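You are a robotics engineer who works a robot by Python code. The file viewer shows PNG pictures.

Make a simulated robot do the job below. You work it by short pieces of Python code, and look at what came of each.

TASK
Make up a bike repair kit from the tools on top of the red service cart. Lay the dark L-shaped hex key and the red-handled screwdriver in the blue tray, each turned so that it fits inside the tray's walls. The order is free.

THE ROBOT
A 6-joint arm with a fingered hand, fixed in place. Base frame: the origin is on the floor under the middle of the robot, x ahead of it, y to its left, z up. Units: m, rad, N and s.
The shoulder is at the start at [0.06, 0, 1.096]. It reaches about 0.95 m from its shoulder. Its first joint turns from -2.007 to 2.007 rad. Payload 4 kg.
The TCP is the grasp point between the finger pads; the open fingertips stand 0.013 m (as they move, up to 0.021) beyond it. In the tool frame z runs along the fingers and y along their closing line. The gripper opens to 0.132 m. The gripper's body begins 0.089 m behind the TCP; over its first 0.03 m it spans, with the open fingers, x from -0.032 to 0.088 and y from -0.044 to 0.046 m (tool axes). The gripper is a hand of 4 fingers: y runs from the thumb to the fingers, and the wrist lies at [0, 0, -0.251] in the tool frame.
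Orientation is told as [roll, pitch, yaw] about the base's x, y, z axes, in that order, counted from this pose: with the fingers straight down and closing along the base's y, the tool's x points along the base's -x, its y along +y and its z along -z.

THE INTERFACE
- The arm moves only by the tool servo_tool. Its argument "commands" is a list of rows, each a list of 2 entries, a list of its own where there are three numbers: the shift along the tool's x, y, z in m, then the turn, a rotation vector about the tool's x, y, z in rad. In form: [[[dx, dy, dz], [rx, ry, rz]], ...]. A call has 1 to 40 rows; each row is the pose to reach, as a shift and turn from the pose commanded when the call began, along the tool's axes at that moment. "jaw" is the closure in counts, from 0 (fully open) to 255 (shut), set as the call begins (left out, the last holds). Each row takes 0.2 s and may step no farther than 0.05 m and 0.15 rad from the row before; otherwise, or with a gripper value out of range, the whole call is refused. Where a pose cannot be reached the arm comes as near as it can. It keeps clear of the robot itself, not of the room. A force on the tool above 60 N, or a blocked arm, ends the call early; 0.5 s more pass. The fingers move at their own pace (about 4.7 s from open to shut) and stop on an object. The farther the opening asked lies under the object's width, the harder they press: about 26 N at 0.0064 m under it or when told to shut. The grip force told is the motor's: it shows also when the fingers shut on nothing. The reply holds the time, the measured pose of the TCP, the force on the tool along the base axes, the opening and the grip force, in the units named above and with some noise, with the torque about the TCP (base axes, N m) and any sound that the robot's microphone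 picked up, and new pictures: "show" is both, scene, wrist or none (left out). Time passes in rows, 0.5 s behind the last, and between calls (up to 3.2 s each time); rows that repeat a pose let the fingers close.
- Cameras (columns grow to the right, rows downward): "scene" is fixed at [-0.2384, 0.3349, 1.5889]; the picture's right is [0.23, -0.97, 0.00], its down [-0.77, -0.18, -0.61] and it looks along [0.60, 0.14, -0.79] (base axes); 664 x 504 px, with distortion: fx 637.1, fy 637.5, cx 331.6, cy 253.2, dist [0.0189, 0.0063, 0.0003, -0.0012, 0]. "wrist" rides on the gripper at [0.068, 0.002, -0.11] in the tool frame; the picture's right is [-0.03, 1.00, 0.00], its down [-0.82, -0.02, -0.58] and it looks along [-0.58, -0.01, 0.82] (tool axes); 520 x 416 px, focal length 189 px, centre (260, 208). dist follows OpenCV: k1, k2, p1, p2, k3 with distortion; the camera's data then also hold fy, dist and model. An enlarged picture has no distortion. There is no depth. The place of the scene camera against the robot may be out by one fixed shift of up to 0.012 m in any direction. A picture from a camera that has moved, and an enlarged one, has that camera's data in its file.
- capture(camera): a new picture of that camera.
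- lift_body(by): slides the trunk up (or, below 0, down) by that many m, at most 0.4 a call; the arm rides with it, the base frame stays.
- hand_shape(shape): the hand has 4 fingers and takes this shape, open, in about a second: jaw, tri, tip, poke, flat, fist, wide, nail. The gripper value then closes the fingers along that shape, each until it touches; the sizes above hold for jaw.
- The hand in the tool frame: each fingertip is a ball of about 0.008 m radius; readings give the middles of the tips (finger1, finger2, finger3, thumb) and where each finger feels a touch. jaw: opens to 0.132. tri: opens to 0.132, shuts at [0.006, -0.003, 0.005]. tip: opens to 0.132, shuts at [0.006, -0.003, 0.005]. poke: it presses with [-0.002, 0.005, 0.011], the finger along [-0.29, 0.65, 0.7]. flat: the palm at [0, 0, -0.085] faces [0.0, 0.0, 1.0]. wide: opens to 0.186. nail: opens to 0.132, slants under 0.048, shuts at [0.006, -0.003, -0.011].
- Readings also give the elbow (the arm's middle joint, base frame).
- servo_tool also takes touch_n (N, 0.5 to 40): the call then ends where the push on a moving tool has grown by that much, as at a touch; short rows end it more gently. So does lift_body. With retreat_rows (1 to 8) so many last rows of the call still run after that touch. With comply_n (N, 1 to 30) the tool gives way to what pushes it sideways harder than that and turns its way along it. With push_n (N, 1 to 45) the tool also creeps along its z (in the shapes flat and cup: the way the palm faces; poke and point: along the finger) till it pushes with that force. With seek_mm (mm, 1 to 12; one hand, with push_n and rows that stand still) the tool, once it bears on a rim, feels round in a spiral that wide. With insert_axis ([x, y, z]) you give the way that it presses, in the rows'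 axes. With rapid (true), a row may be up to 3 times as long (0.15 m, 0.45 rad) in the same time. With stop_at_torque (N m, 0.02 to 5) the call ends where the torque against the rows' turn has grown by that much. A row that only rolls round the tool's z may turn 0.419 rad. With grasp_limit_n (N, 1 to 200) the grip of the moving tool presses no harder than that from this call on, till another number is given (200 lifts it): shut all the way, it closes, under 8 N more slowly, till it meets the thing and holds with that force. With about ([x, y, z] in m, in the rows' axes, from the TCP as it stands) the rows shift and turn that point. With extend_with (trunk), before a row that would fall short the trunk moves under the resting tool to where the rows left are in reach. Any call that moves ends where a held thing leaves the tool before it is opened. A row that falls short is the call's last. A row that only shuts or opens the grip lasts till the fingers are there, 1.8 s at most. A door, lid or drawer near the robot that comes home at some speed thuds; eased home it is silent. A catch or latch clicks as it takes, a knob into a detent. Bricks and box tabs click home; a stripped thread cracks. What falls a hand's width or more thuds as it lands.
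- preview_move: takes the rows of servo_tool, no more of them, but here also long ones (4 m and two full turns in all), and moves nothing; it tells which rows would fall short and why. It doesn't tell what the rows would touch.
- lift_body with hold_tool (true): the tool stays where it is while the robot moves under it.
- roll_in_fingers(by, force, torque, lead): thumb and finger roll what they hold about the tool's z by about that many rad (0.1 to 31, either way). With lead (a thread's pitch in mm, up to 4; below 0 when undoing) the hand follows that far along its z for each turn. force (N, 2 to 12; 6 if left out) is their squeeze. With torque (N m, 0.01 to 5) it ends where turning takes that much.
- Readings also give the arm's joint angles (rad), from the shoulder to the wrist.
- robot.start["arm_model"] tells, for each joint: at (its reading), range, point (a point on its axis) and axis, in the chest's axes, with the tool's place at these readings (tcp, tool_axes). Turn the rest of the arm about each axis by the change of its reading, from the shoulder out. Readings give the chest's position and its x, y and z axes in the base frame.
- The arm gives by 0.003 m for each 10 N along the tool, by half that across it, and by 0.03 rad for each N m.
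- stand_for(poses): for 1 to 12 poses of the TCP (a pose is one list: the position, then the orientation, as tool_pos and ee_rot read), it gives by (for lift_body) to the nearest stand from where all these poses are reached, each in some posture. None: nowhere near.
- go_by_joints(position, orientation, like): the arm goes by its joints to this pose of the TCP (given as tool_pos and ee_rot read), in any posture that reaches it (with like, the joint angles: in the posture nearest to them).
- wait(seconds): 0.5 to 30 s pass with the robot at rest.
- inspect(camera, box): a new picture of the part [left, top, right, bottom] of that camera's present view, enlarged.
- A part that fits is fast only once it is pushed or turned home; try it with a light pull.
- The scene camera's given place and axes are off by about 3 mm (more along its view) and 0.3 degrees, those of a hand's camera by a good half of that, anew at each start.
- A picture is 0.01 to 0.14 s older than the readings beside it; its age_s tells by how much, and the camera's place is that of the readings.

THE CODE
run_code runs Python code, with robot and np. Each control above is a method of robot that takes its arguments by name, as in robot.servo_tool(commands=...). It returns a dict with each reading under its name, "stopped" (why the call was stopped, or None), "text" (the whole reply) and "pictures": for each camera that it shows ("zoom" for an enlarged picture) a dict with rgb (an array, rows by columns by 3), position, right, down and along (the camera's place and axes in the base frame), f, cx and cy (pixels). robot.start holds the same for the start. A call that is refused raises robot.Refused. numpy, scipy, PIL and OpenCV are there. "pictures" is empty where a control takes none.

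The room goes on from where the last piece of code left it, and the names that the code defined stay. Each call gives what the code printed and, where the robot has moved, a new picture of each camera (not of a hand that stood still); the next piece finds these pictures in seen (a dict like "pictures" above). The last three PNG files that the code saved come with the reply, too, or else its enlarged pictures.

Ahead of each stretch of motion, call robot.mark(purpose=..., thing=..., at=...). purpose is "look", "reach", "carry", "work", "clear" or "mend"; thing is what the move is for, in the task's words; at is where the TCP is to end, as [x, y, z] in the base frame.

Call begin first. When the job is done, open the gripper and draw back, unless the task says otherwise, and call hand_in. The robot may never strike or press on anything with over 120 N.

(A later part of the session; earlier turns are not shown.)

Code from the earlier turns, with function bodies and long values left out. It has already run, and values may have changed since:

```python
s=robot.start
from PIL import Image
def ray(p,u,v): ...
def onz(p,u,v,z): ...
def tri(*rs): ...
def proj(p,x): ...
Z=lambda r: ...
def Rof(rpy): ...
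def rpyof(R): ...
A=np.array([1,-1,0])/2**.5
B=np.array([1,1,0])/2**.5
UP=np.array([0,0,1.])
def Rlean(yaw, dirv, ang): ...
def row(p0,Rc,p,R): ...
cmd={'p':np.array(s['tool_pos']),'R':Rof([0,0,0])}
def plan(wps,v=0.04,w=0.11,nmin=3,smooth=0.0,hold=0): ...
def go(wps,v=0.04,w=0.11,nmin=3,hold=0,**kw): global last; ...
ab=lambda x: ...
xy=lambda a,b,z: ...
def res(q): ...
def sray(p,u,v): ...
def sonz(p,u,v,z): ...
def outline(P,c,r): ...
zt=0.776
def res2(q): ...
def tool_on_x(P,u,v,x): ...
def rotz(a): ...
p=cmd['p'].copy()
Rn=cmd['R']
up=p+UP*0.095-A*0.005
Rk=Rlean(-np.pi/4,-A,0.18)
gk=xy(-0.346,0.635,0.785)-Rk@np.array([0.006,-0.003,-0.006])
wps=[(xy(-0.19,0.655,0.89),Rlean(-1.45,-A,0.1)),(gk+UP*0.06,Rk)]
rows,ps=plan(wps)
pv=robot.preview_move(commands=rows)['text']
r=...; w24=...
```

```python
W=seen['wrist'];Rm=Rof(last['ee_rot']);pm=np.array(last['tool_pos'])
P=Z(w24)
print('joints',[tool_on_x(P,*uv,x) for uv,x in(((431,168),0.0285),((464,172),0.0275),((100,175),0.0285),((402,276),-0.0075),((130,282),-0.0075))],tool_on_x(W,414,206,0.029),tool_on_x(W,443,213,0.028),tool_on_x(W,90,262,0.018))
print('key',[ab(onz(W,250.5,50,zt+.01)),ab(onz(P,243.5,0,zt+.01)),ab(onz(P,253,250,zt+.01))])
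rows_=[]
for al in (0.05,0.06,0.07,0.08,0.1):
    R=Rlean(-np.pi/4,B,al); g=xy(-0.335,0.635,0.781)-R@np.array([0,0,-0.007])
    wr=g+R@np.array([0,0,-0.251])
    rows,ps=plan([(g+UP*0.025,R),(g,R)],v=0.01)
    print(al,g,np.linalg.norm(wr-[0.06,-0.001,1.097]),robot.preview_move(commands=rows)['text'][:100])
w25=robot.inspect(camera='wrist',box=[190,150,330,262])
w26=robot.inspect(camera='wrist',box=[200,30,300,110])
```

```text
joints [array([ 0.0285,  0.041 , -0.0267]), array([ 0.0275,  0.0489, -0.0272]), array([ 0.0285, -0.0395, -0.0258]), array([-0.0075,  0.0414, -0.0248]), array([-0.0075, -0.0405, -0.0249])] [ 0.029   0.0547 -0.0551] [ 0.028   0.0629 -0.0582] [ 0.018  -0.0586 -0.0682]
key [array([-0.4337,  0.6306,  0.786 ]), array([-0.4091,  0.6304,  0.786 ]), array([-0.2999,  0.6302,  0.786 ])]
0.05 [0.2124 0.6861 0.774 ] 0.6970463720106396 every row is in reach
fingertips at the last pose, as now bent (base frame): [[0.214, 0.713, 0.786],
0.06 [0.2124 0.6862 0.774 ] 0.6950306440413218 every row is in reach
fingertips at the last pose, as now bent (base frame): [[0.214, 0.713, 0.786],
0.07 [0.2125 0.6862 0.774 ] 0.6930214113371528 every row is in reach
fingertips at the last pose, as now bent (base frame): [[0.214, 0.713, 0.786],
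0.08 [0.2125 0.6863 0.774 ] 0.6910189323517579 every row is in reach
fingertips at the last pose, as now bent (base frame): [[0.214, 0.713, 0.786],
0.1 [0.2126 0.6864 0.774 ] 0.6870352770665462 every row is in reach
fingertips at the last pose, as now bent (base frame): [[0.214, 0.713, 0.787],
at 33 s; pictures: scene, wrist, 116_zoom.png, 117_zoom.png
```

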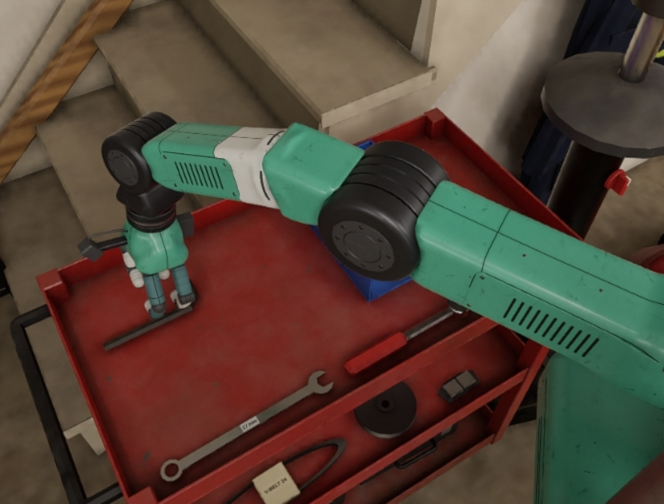

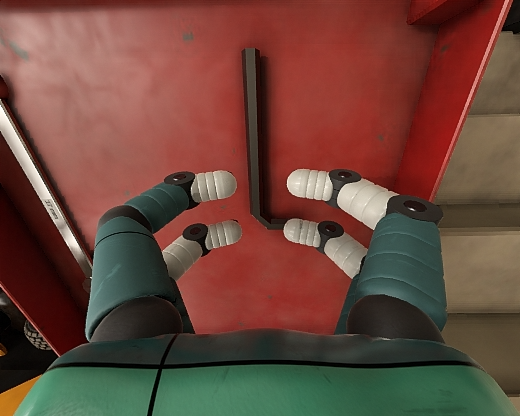

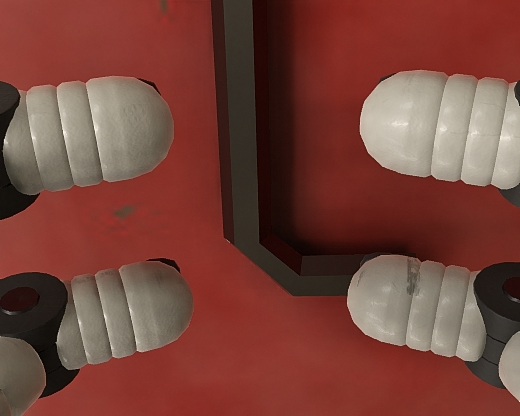

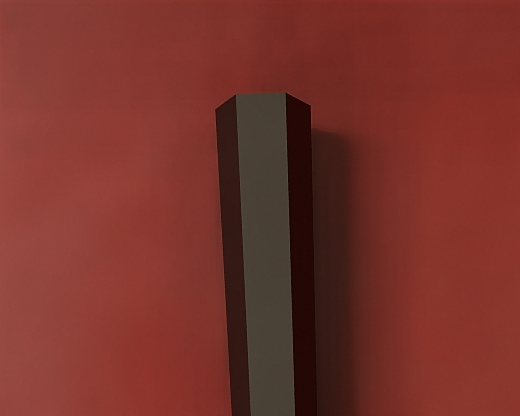

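```python
Rk=Rlean(-np.pi/4-0.002,B,0.07)
gk=xy(-0.336,0.6302,0.7805)
robot.mark(purpose='reach',thing='dark L-shaped hex key',at=list(map(float,gk-UP*0.005)))
cmd['p']=np.array(last['tool_pos'])
r=go([(gk+UP*0.022,Rk),(gk,Rk)],v=0.01,w=0.05,jaw=209,touch_n=3)
print(ab(np.array(r['tool_pos'])))
w27=robot.inspect(camera='wrist',box=[170,135,350,279])
```

```text
9 rows; stopped: None
clock: 36.1
tool_pos: [0.2074, 0.6834, 0.7817]
ee_rot: [0.067, 0.003, -0.787]
contact_force: [0.4, -0.6, 0.3]
wrist_torque: [0.01, -0.01, -0.02]
finger_gap: 0.023
finger_force: 0.1
shape: nail
fingertips: [[0.0178, 0.0202, -0.0106], [-0.0183, 0.0208, -0.0113], [-0.0181, -0.0204, -0.011], [0.0175, -0.0195, -0.0113]]
joint angles: [-1.372, 1.454, 0.0, 0.483, -0.04, 1.148, 0.606]
elbow: [0.1389, 0.3854, 1.1054]
joints allow a turn about the tool's z of: [2.269, -3.491]
trunk travel left (down, up): [-0.803, 0.187]
chest position: [0.0002, -0.0011, 1.097]
chest axes: [[1.0, 0.0, 0.0], [0.0, 1.0, 0.0], [0.0, 0.0, 1.0]]
[-0.3366  0.6299  0.7817]
at 36 s; pictures: scene, wrist, 120_zoom.png
```

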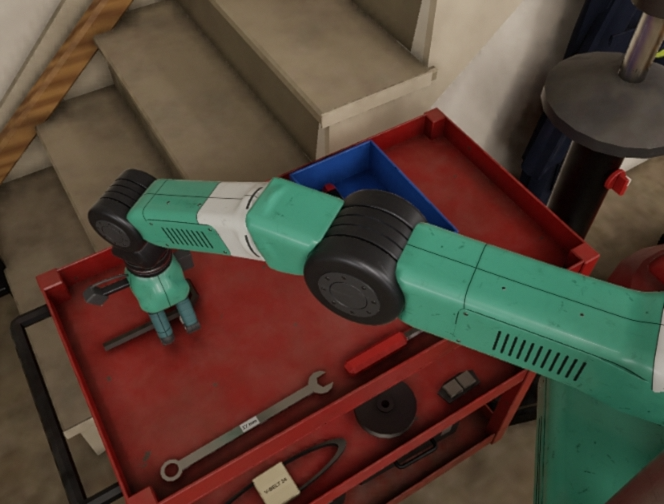

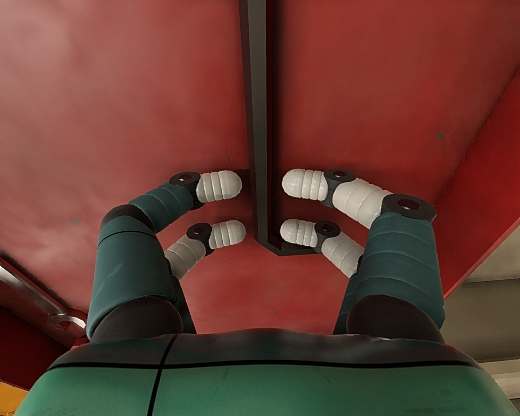

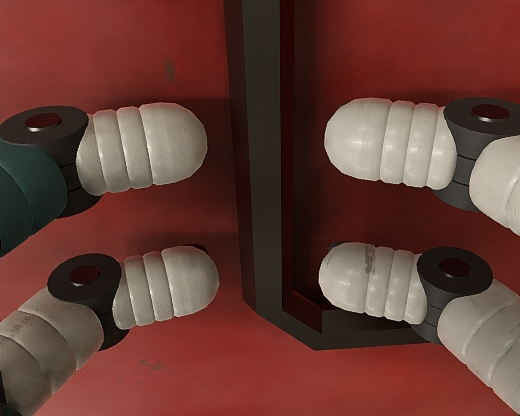

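```python
robot.mark(purpose='reach',thing='dark L-shaped hex key',at=list(map(float,gk-UP*0.006)))
r=go([(cmd['p'],cmd['R'])],nmin=4,push_n=3)
if r['tool_pos'][2]<0.7775:
    r=go([(cmd['p'],cmd['R'])],nmin=7,push_n=3,jaw=255,grasp_limit_n=5)
w28=robot.inspect(camera='wrist',box=[170,135,350,279])
```

```text
4 rows; stopped: None
clock: 37.2
tool_pos: [0.2068, 0.6852, 0.7772]
ee_rot: [0.067, 0.003, -0.787]
contact_force: [-0.8, 0.0, 0.5]
mean force: [-0.1, -0.3, 0.07]
wrist_torque: [0.01, -0.01, 0.01]
finger_gap: 0.023
finger_force: 0.1
shape: nail
fingertips: [[0.0178, 0.0202, -0.0106], [-0.0183, 0.0208, -0.0113], [-0.0181, -0.0204, -0.011], [0.0175, -0.0195, -0.0113]]
joint angles: [-1.372, 1.471, 0.0, 0.459, -0.04, 1.154, 0.606]
elbow: [0.1361, 0.3818, 1.099]
joints allow a turn about the tool's z of: [2.269, -3.491]
trunk travel left (down, up): [-0.803, 0.187]
chest position: [0.0002, -0.0011, 1.097]
chest axes: [[1.0, 0.0, 0.0], [0.0, 1.0, 0.0], [0.0, 0.0, 1.0]]
7 rows; stopped: None
clock: 40.4
tool_pos: [0.2081, 0.6848, 0.7762]
ee_rot: [0.067, 0.003, -0.787]
contact_force: [1.0, 1.0, 3.6]
mean force: [-0.43, -0.14, 2.9]
wrist_torque: [0.02, 0.01, 0.05]
finger_gap: 0.0107
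finger_force: 5.5
shape: nail
fingertips: [[0.0185, 0.0122, -0.0109], [-0.0189, 0.0126, -0.0115], [-0.0182, -0.0137, -0.0109], [0.0178, -0.0137, -0.0117]]
touch: [[0.0185, 0.0057, -0.0113], [-0.0189, 0.007, -0.0114], [-0.0171, -0.0079, -0.0097], [0.0185, -0.0078, -0.0108]]
joint angles: [-1.372, 1.475, 0.0, 0.452, -0.04, 1.157, 0.604]
elbow: [0.1396, 0.384, 1.0949]
joints allow a turn about the tool's z of: [2.269, -3.491]
trunk travel left (down, up): [-0.803, 0.187]
chest position: [0.0001, -0.0013, 1.097]
chest axes: [[1.0, 0.0, 0.0001], [0.0, 1.0, 0.0002], [-0.0001, -0.0002, 1.0]]
at 40 s; pictures: scene, wrist, 124_zoom.png
```

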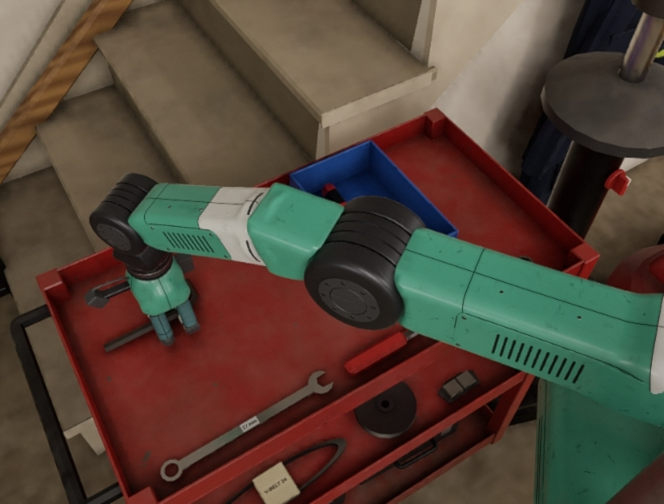

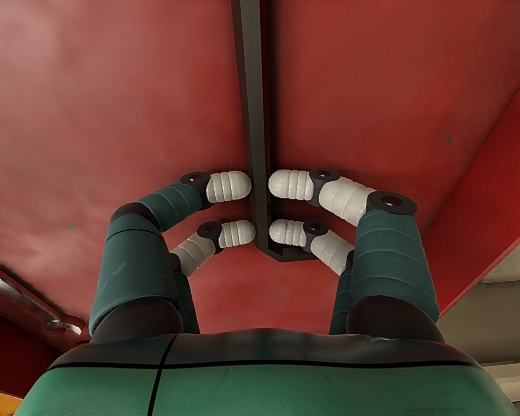

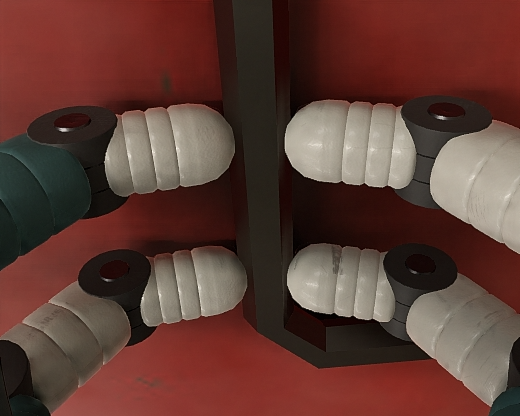

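```python
grip_k={'p':np.array(last['tool_pos']),'R':Rof(last['ee_rot'])}
robot.mark(purpose='carry',thing='dark L-shaped hex key',at=list(map(float,xy(0.02,0.575,0.783))))
p=cmd['p'].copy();Rk=cmd['R']
r=go([(p+UP*0.035,Rk)],v=0.008)
w29=robot.inspect(camera='wrist',box=[170,135,350,279])
z16=robot.inspect(camera='scene',box=[80,250,240,370])
```

```text
7 rows; stopped: None
clock: 42.1
tool_pos: [0.209, 0.6844, 0.8087]
ee_rot: [0.067, 0.003, -0.787]
contact_force: [0.3, -0.2, -1.2]
wrist_torque: [-0.01, -0.01, -0.01]
finger_gap: 0.0104
finger_force: 4.2
shape: nail
fingertips: [[0.0185, 0.0122, -0.0109], [-0.0189, 0.0126, -0.0115], [-0.0182, -0.0137, -0.0109], [0.0181, -0.0144, -0.0104]]
touch: [[0.0178, 0.0058, -0.0118], [-0.0186, 0.0057, -0.0114], [-0.018, -0.0069, -0.0114], [0.0187, -0.0078, -0.0108]]
joint angles: [-1.372, 1.401, 0.0, 0.513, -0.04, 1.171, 0.604]
elbow: [0.1353, 0.3816, 1.1258]
joints allow a turn about the tool's z of: [2.269, -3.491]
trunk travel left (down, up): [-0.803, 0.187]
chest position: [0.0002, -0.0011, 1.097]
chest axes: [[1.0, 0.0, 0.0], [0.0, 1.0, 0.0], [0.0, 0.0, 1.0]]
at 42 s; pictures: scene, wrist, 127_zoom.png, 128_zoom.png
```

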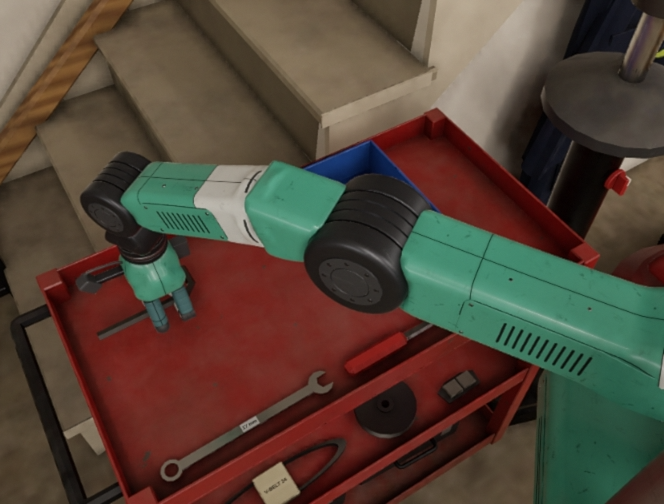

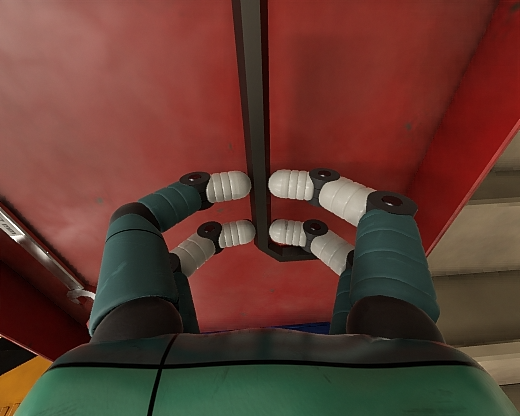

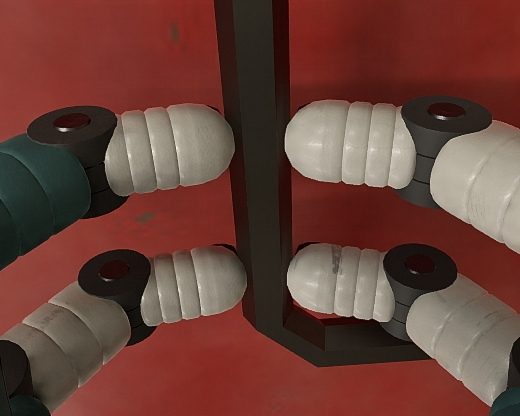

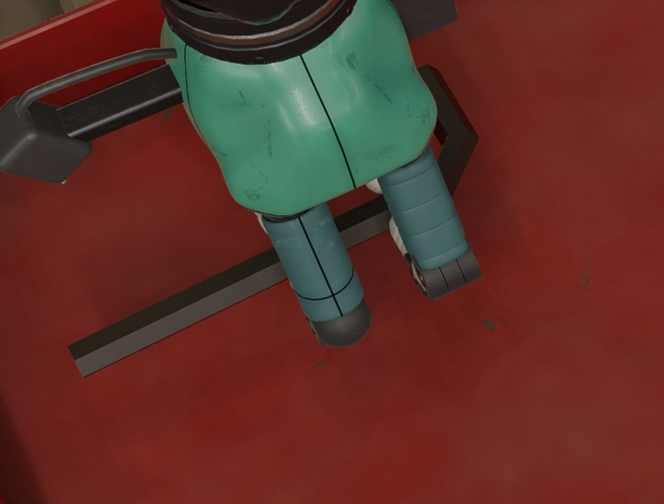

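```python
Rm=Rof(last['ee_rot']);pm=np.array(last['tool_pos'])
Rkp=Rlean(-3*np.pi/4,A,0.02)
plk=xy(0.020,0.576,0.780)
robot.mark(purpose='carry',thing='dark L-shaped hex key',at=list(map(float,plk)))
wps=[(xy(-0.315,0.622,0.85),rotz(-0.08)@Rk),(xy(-0.17,0.595,0.885),Rlean(-1.5,A+B,0.04)),(plk+UP*0.09,Rkp)]
rows,ps=plan(wps+[(plk,Rkp)],v=0.03,w=0.1);pv=robot.preview_move(commands=rows)['text'];print(pv)
if pv.startswith('every'):
    r=go(wps,v=0.03,w=0.1)
    print(ab(np.array(r['tool_pos'])))
    z17=robot.inspect(camera='scene',box=[270,130,490,310])
```

```text
every row is in reach
fingertips at the last pose, as now bent (base frame): [[0.442, 0.397, 0.79], [0.417, 0.372, 0.79], [0.399, 0.39, 0.789], [0.424, 0.416, 0.789]]
19 rows; stopped: None
clock: 46.3
tool_pos: [0.4213, 0.3923, 0.8683]
ee_rot: [0.024, -0.001, -2.356]
contact_force: [-0.1, 0.6, -1.6]
wrist_torque: [-0.01, -0.01, 0.0]
finger_gap: 0.0103
finger_force: 5.1
shape: nail
fingertips: [[0.0185, 0.0122, -0.0109], [-0.0189, 0.0126, -0.0115], [-0.0182, -0.0137, -0.0109], [0.0174, -0.015, -0.012]]
touch: [[0.018, 0.0063, -0.0113], [-0.0185, 0.0054, -0.0107], [-0.018, -0.007, -0.0099], [0.0191, -0.0068, -0.0111]]
joint angles: [-0.84, 0.841, 0.0, 1.613, -0.04, 0.691, 1.656]
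elbow: [0.2708, 0.2339, 1.33]
joints allow a turn about the tool's z of: [1.222, -4.538]
trunk travel left (down, up): [-0.803, 0.187]
chest position: [0.0003, -0.001, 1.097]
chest axes: [[1.0, 0.0, -0.0001], [0.0, 1.0, -0.0001], [0.0001, 0.0001, 1.0]]
[0.0205 0.5753 0.8683]
at 46 s; pictures: scene, wrist, 132_zoom.png
```

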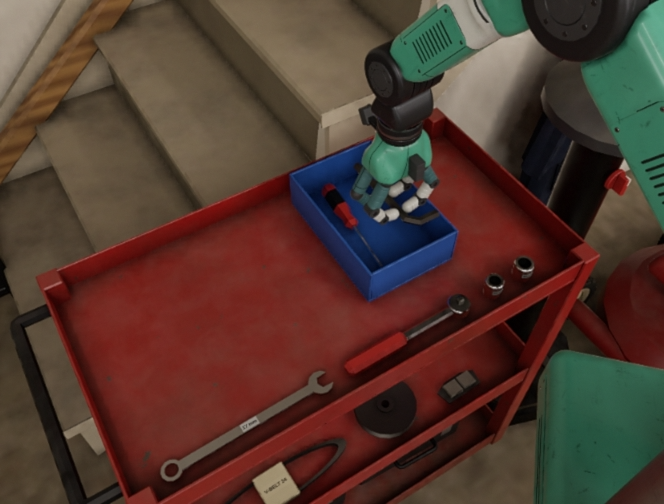

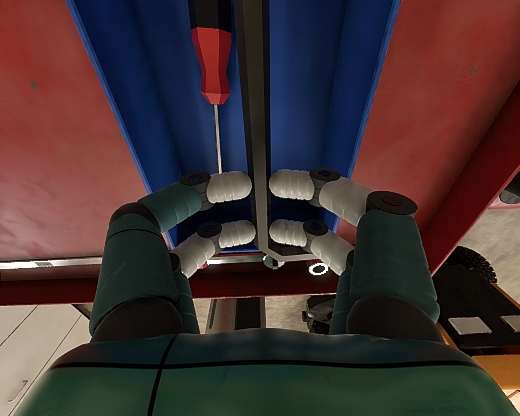

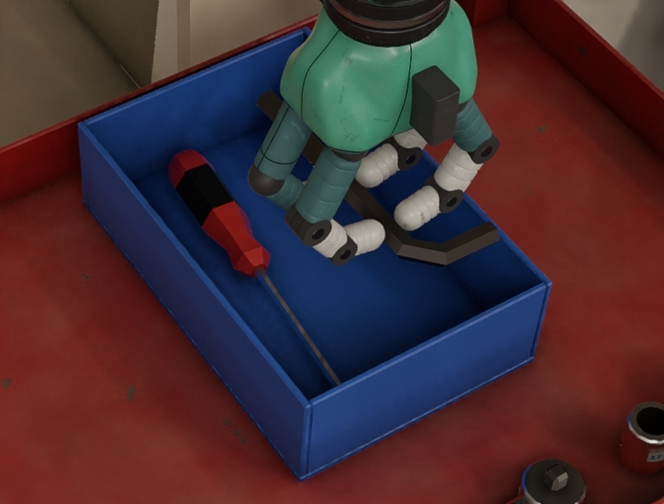

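```python
W=seen['wrist'];Rm=Rof(last['ee_rot']);pm=np.array(last['tool_pos'])
print('right wall inner',[ab(onz(W,*uv,0.848)) for uv in((392,2),(350,170))],'left inner',[ab(onz(W,*uv,0.848)) for uv in((74,2),(150,190))],'near',ab(onz(W,225,252,0.848)))
print('shaft',[ab(onz(W,*uv,0.793)) for uv in((216,106),(219,168))],'handle edge',ab(onz(W,232,30,0.793)))
print('knuckle',tool_on_x(W,392,201,0.029),tool_on_x(W,418,207,0.028),tool_on_x(W,324,174,0.0285),tool_on_x(W,195,177,0.0285))
def s_tool_on_x(P,u,v,x):
    o,d=sray(P,u,v);o=Rm.T@(o-pm);d=Rm.T@d;return o+d*(x-o[0])/d[0]
P=Z(z17)
print('scene joints',[s_tool_on_x(P,*uv,-0.029) for uv in((488,153),(453,202),(345,254),(319,234))])
print('key short end',ab(sonz(P,494,231,pm[2]+0.010)),'bend',ab(sonz(P,447,260,pm[2]+0.010)),'free',ab(sonz(P,265,99,pm[2]+0.010)))
```

```text
right wall inner [array([0.0859, 0.6702, 0.848 ]), array([0.0876, 0.5842, 0.848 ])] left inner [array([-0.063,  0.673,  0.848]), array([-0.064 ,  0.5732,  0.848 ])] near [-0.016   0.5005  0.848 ]
shaft [array([-0.0145,  0.6223,  0.793 ]), array([-0.0204,  0.5659,  0.793 ])] handle edge [0.0045 0.6698 0.793 ]
knuckle [ 0.029  0.049 -0.05 ] [ 0.028   0.0571 -0.0527] [ 0.0285  0.031  -0.0248] [ 0.0285 -0.0314 -0.0247]
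scene joints [array([-0.029 ,  0.0478, -0.0507]), array([-0.029 ,  0.0286, -0.0246]), array([-0.029 , -0.0395, -0.0255]), array([-0.029 , -0.0565, -0.0515])]
key short end [0.0645 0.5289 0.8783] bend [0.0314 0.5254 0.8783] free [0.0148 0.6751 0.8783]
at 46 s; pictures: none, as the robot has not moved
```

```python
plk=xy(0.0185,0.576,0.780)
robot.mark(purpose='carry',thing='dark L-shaped hex key',at=list(map(float,plk)))
r=go([(plk+UP*0.06,Rkp),(plk,Rkp)],v=0.008,touch_n=2.5)
print(ab(np.array(r['tool_pos'])))
z18=robot.inspect(camera='scene',box=[270,130,490,310])
```

```text
14 rows; stopped: stopped in row 14: the force on the tool changed by as much as was asked; the commanded pose now lies on the row's line, as far along as the tool got
clock: 50.8
tool_pos: [0.4211, 0.3932, 0.784]
ee_rot: [0.02, 0.001, -2.354]
contact_force: [0.2, -0.5, -0.2]
wrist_torque: [0.04, 0.02, 0.02]
finger_gap: 0.0105
finger_force: 4.9
shape: nail
fingertips: [[0.0185, 0.0122, -0.0109], [-0.0189, 0.0126, -0.0115], [-0.0182, -0.0137, -0.0109], [0.0174, -0.015, -0.012]]
touch: [[0.0178, 0.0061, -0.0122], [-0.0179, 0.0061, -0.0122], [-0.0182, -0.0071, -0.0101], [0.019, -0.0068, -0.0124]]
joint angles: [-0.838, 1.002, 0.0, 1.606, -0.037, 0.532, 1.653]
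elbow: [0.2921, 0.2579, 1.2728]
joints allow a turn about the tool's z of: [1.222, -4.538]
trunk travel left (down, up): [-0.803, 0.187]
chest position: [0.0002, -0.0011, 1.0969]
chest axes: [[1.0, 0.0, 0.0], [0.0, 1.0, 0.0], [0.0, 0.0, 1.0]]
stopped in row 14: the force on the tool changed by as much as was asked; the commanded pose now lies on the row's line, as far along as the tool got
[0.0197 0.5758 0.784 ]
at 51 s; pictures: scene, wrist, 135_zoom.png
```

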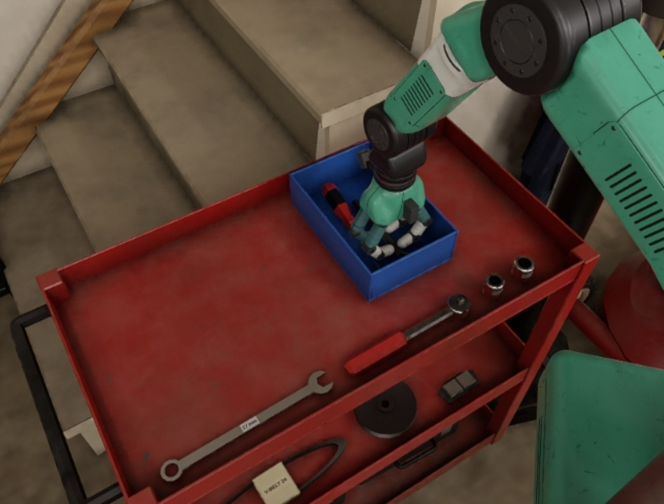

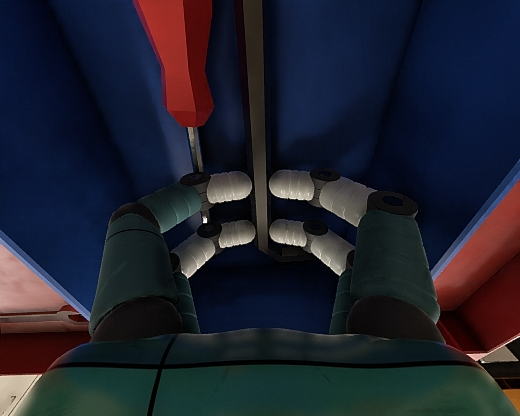

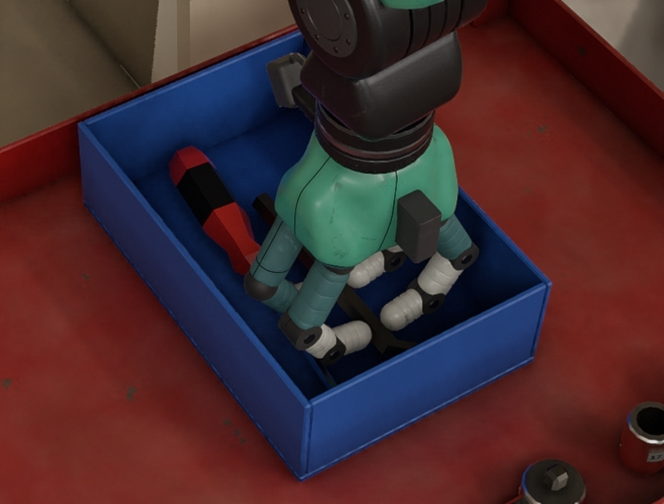

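```python
p=cmd['p'].copy();Rn=cmd['R']
up=p+UP*0.17
robot.mark(purpose='clear',thing='dark L-shaped hex key',at=list(map(float,up)))
r=go([(p,Rn)],nmin=2,jaw=213,show='wrist')
Image.fromarray(r['pictures']['wrist']['rgb']).save('released.png')
if r['finger_gap']>0.018 and np.linalg.norm(r['contact_force'])<5:
    r=go([(p+UP*0.03-A*0.001,Rn),(p+UP*0.08-A*0.003,Rn),(up,Rn)],v=0.025)
z19=robot.inspect(camera='scene',box=[270,130,490,310])
Image.fromarray(Z(z19)['rgb']).save('final_scene.png')
```

```text
3 rows; stopped: None
clock: 52.1
tool_pos: [0.421, 0.3932, 0.7839]
ee_rot: [0.02, 0.001, -2.354]
contact_force: [0.9, -0.2, 1.0]
mean force: [-0.06, -0.23, 0.38]
wrist_torque: [0.04, 0.02, 0.01]
finger_gap: 0.0216
finger_force: 0.2
shape: nail
fingertips: [[0.0181, 0.0178, -0.0119], [-0.0175, 0.0183, -0.01], [-0.018, -0.0183, -0.0118], [0.0181, -0.0194, -0.0113]]
touch: [-, -, -, [0.0189, -0.0416, -0.009]]
joint angles: [-0.838, 1.004, 0.0, 1.604, -0.037, 0.532, 1.655]
elbow: [0.2921, 0.2579, 1.2728]
joints allow a turn about the tool's z of: [1.222, -4.538]
trunk travel left (down, up): [-0.803, 0.187]
chest position: [0.0002, -0.0011, 1.097]
chest axes: [[1.0, 0.0, 0.0], [0.0, 1.0, 0.0], [0.0, 0.0, 1.0]]
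9 rows; stopped: None
clock: 54.3
tool_pos: [0.4196, 0.3946, 0.9544]
ee_rot: [0.02, 0.003, -2.354]
contact_force: [0.8, 0.2, -0.2]
wrist_torque: [-0.02, 0.01, -0.01]
finger_gap: 0.0214
finger_force: 0.0
shape: nail
fingertips: [[0.0172, 0.019, -0.0117], [-0.0175, 0.0183, -0.01], [-0.018, -0.0183, -0.0118], [0.0178, -0.0183, -0.0116]]
joint angles: [-0.84, 0.702, 0.0, 1.569, -0.026, 0.869, 1.641]
elbow: [0.2455, 0.2069, 1.3702]
joints allow a turn about the tool's z of: [1.222, -4.538]
trunk travel left (down, up): [-0.803, 0.187]
chest position: [0.0002, -0.0011, 1.097]
chest axes: [[1.0, 0.0, 0.0], [0.0, 1.0, 0.0], [0.0, 0.0, 1.0]]
at 54 s; pictures: scene, wrist, released.png, final_scene.png
```

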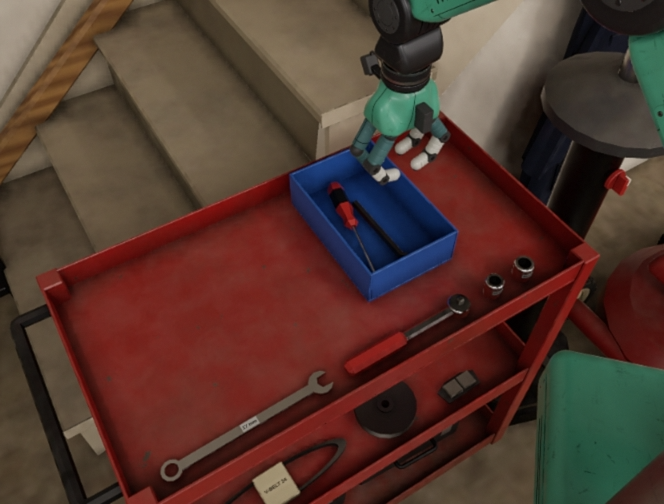

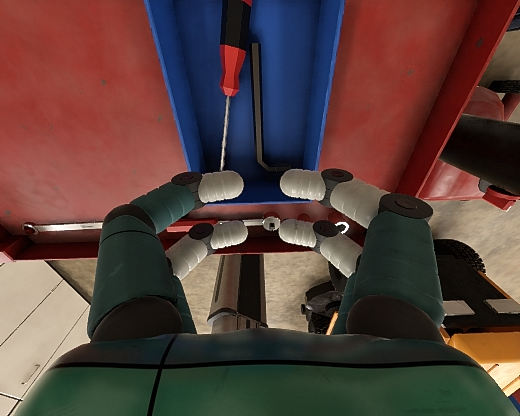

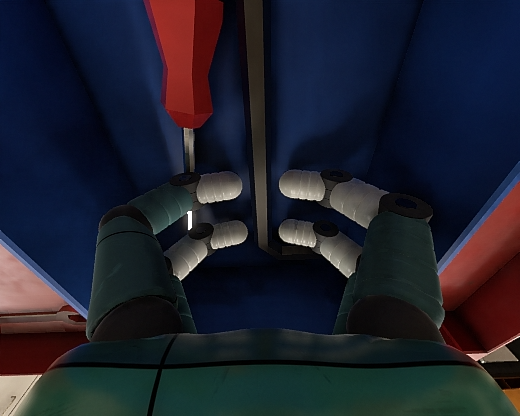

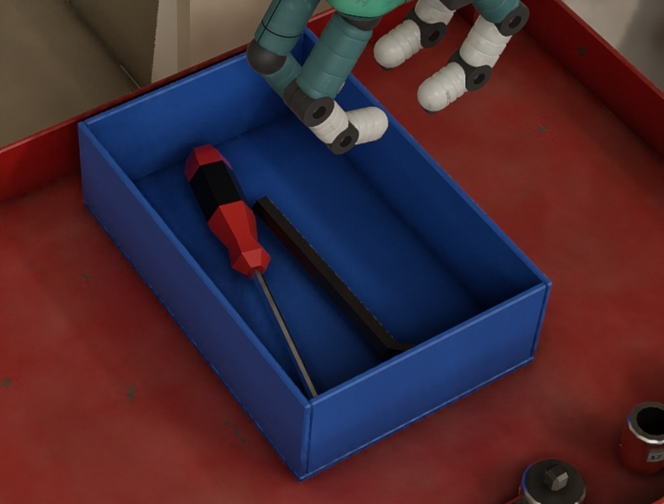

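```python
w30=robot.inspect(camera='wrist',box=[130,0,390,208])
im=(255*(Z(w30)['rgb']/255.)**0.6).astype(np.uint8);Image.fromarray(im).save('final_wrist.png')
W=seen['wrist'];P=Z(z19)
print('key free end',ab(tri(sray(P,262,199),ray(W,255,43))[0]),'neck',ab(tri(sray(P,258,274),ray(W,229,96))[0]))
a=s['pictures']['scene']['rgb'].astype(float);b=seen['scene']['rgb'].astype(float)
Image.fromarray(np.clip(np.abs(a-b)*3,0,255).astype(np.uint8)).save('diff.png')
```

```text
key free end [0.0163 0.6729 0.7967] neck [-0.0172  0.6247  0.7966]
at 54 s; pictures: final_wrist.png, diff.png
```

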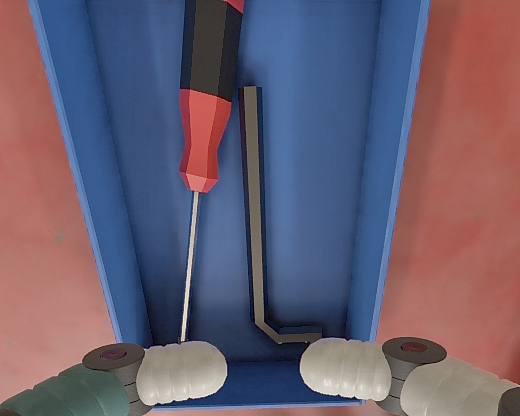

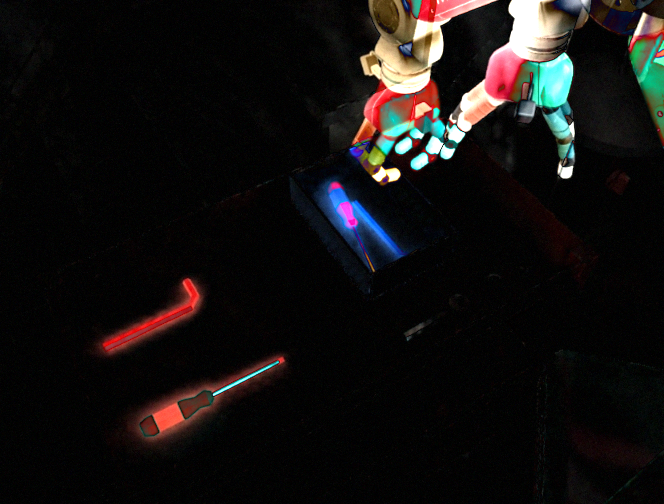

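```python
end=cmd['p']+UP*0.07-B*0.04
robot.mark(purpose='clear',thing='blue tray',at=list(map(float,end)))
r=go([(end,cmd['R'])],v=0.008,jaw=0)
z20=robot.inspect(camera='scene',box=[270,130,490,310])
```

```text
13 rows; stopped: None
clock: 57.4
tool_pos: [0.3917, 0.3659, 1.0234]
ee_rot: [0.02, 0.001, -2.354]
contact_force: [0.1, 0.1, 0.5]
wrist_torque: [-0.02, 0.04, 0.01]
finger_gap: 0.1306
finger_force: 0.1
shape: nail
fingertips: [[0.0181, 0.0737, 0.0048], [-0.0172, 0.0746, 0.0045], [-0.0176, -0.0737, 0.0048], [0.0182, -0.0734, 0.0046]]
joint angles: [-0.845, 0.522, 0.0, 1.66, -0.024, 0.96, 1.642]
elbow: [0.2085, 0.1693, 1.4136]
joints allow a turn about the tool's z of: [1.222, -4.538]
trunk travel left (down, up): [-0.803, 0.187]
chest position: [0.0002, -0.0011, 1.097]
chest axes: [[1.0, 0.0, 0.0], [0.0, 1.0, 0.0], [0.0, 0.0, 1.0]]
at 57 s; pictures: scene, wrist, 143_zoom.png
```

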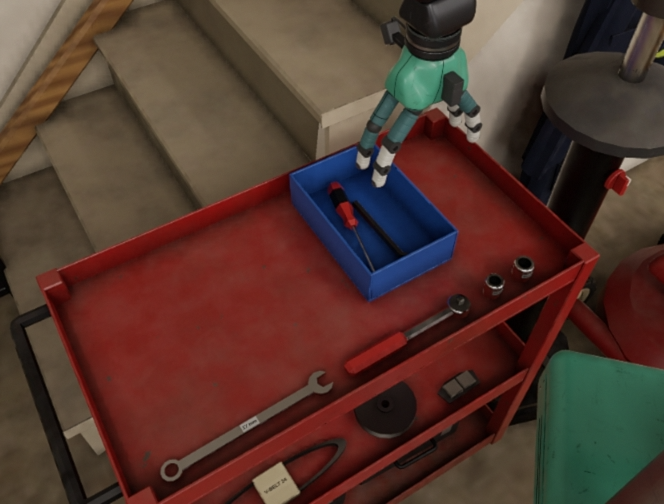

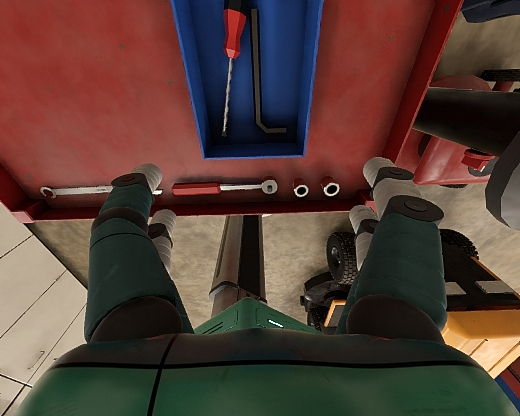

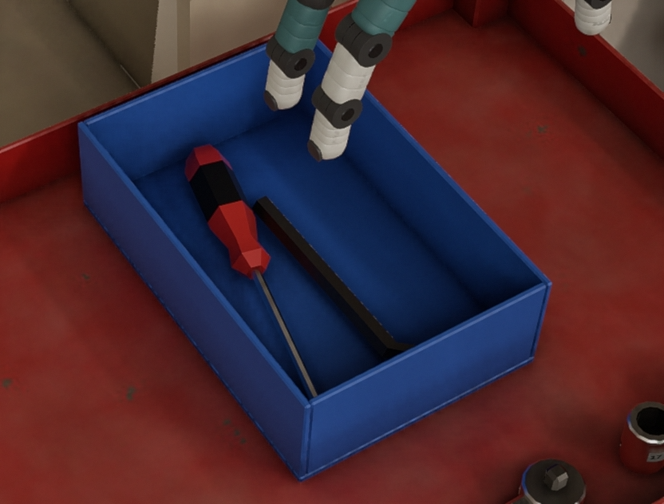

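Request:
hand_in()

```text
Handed in.
```

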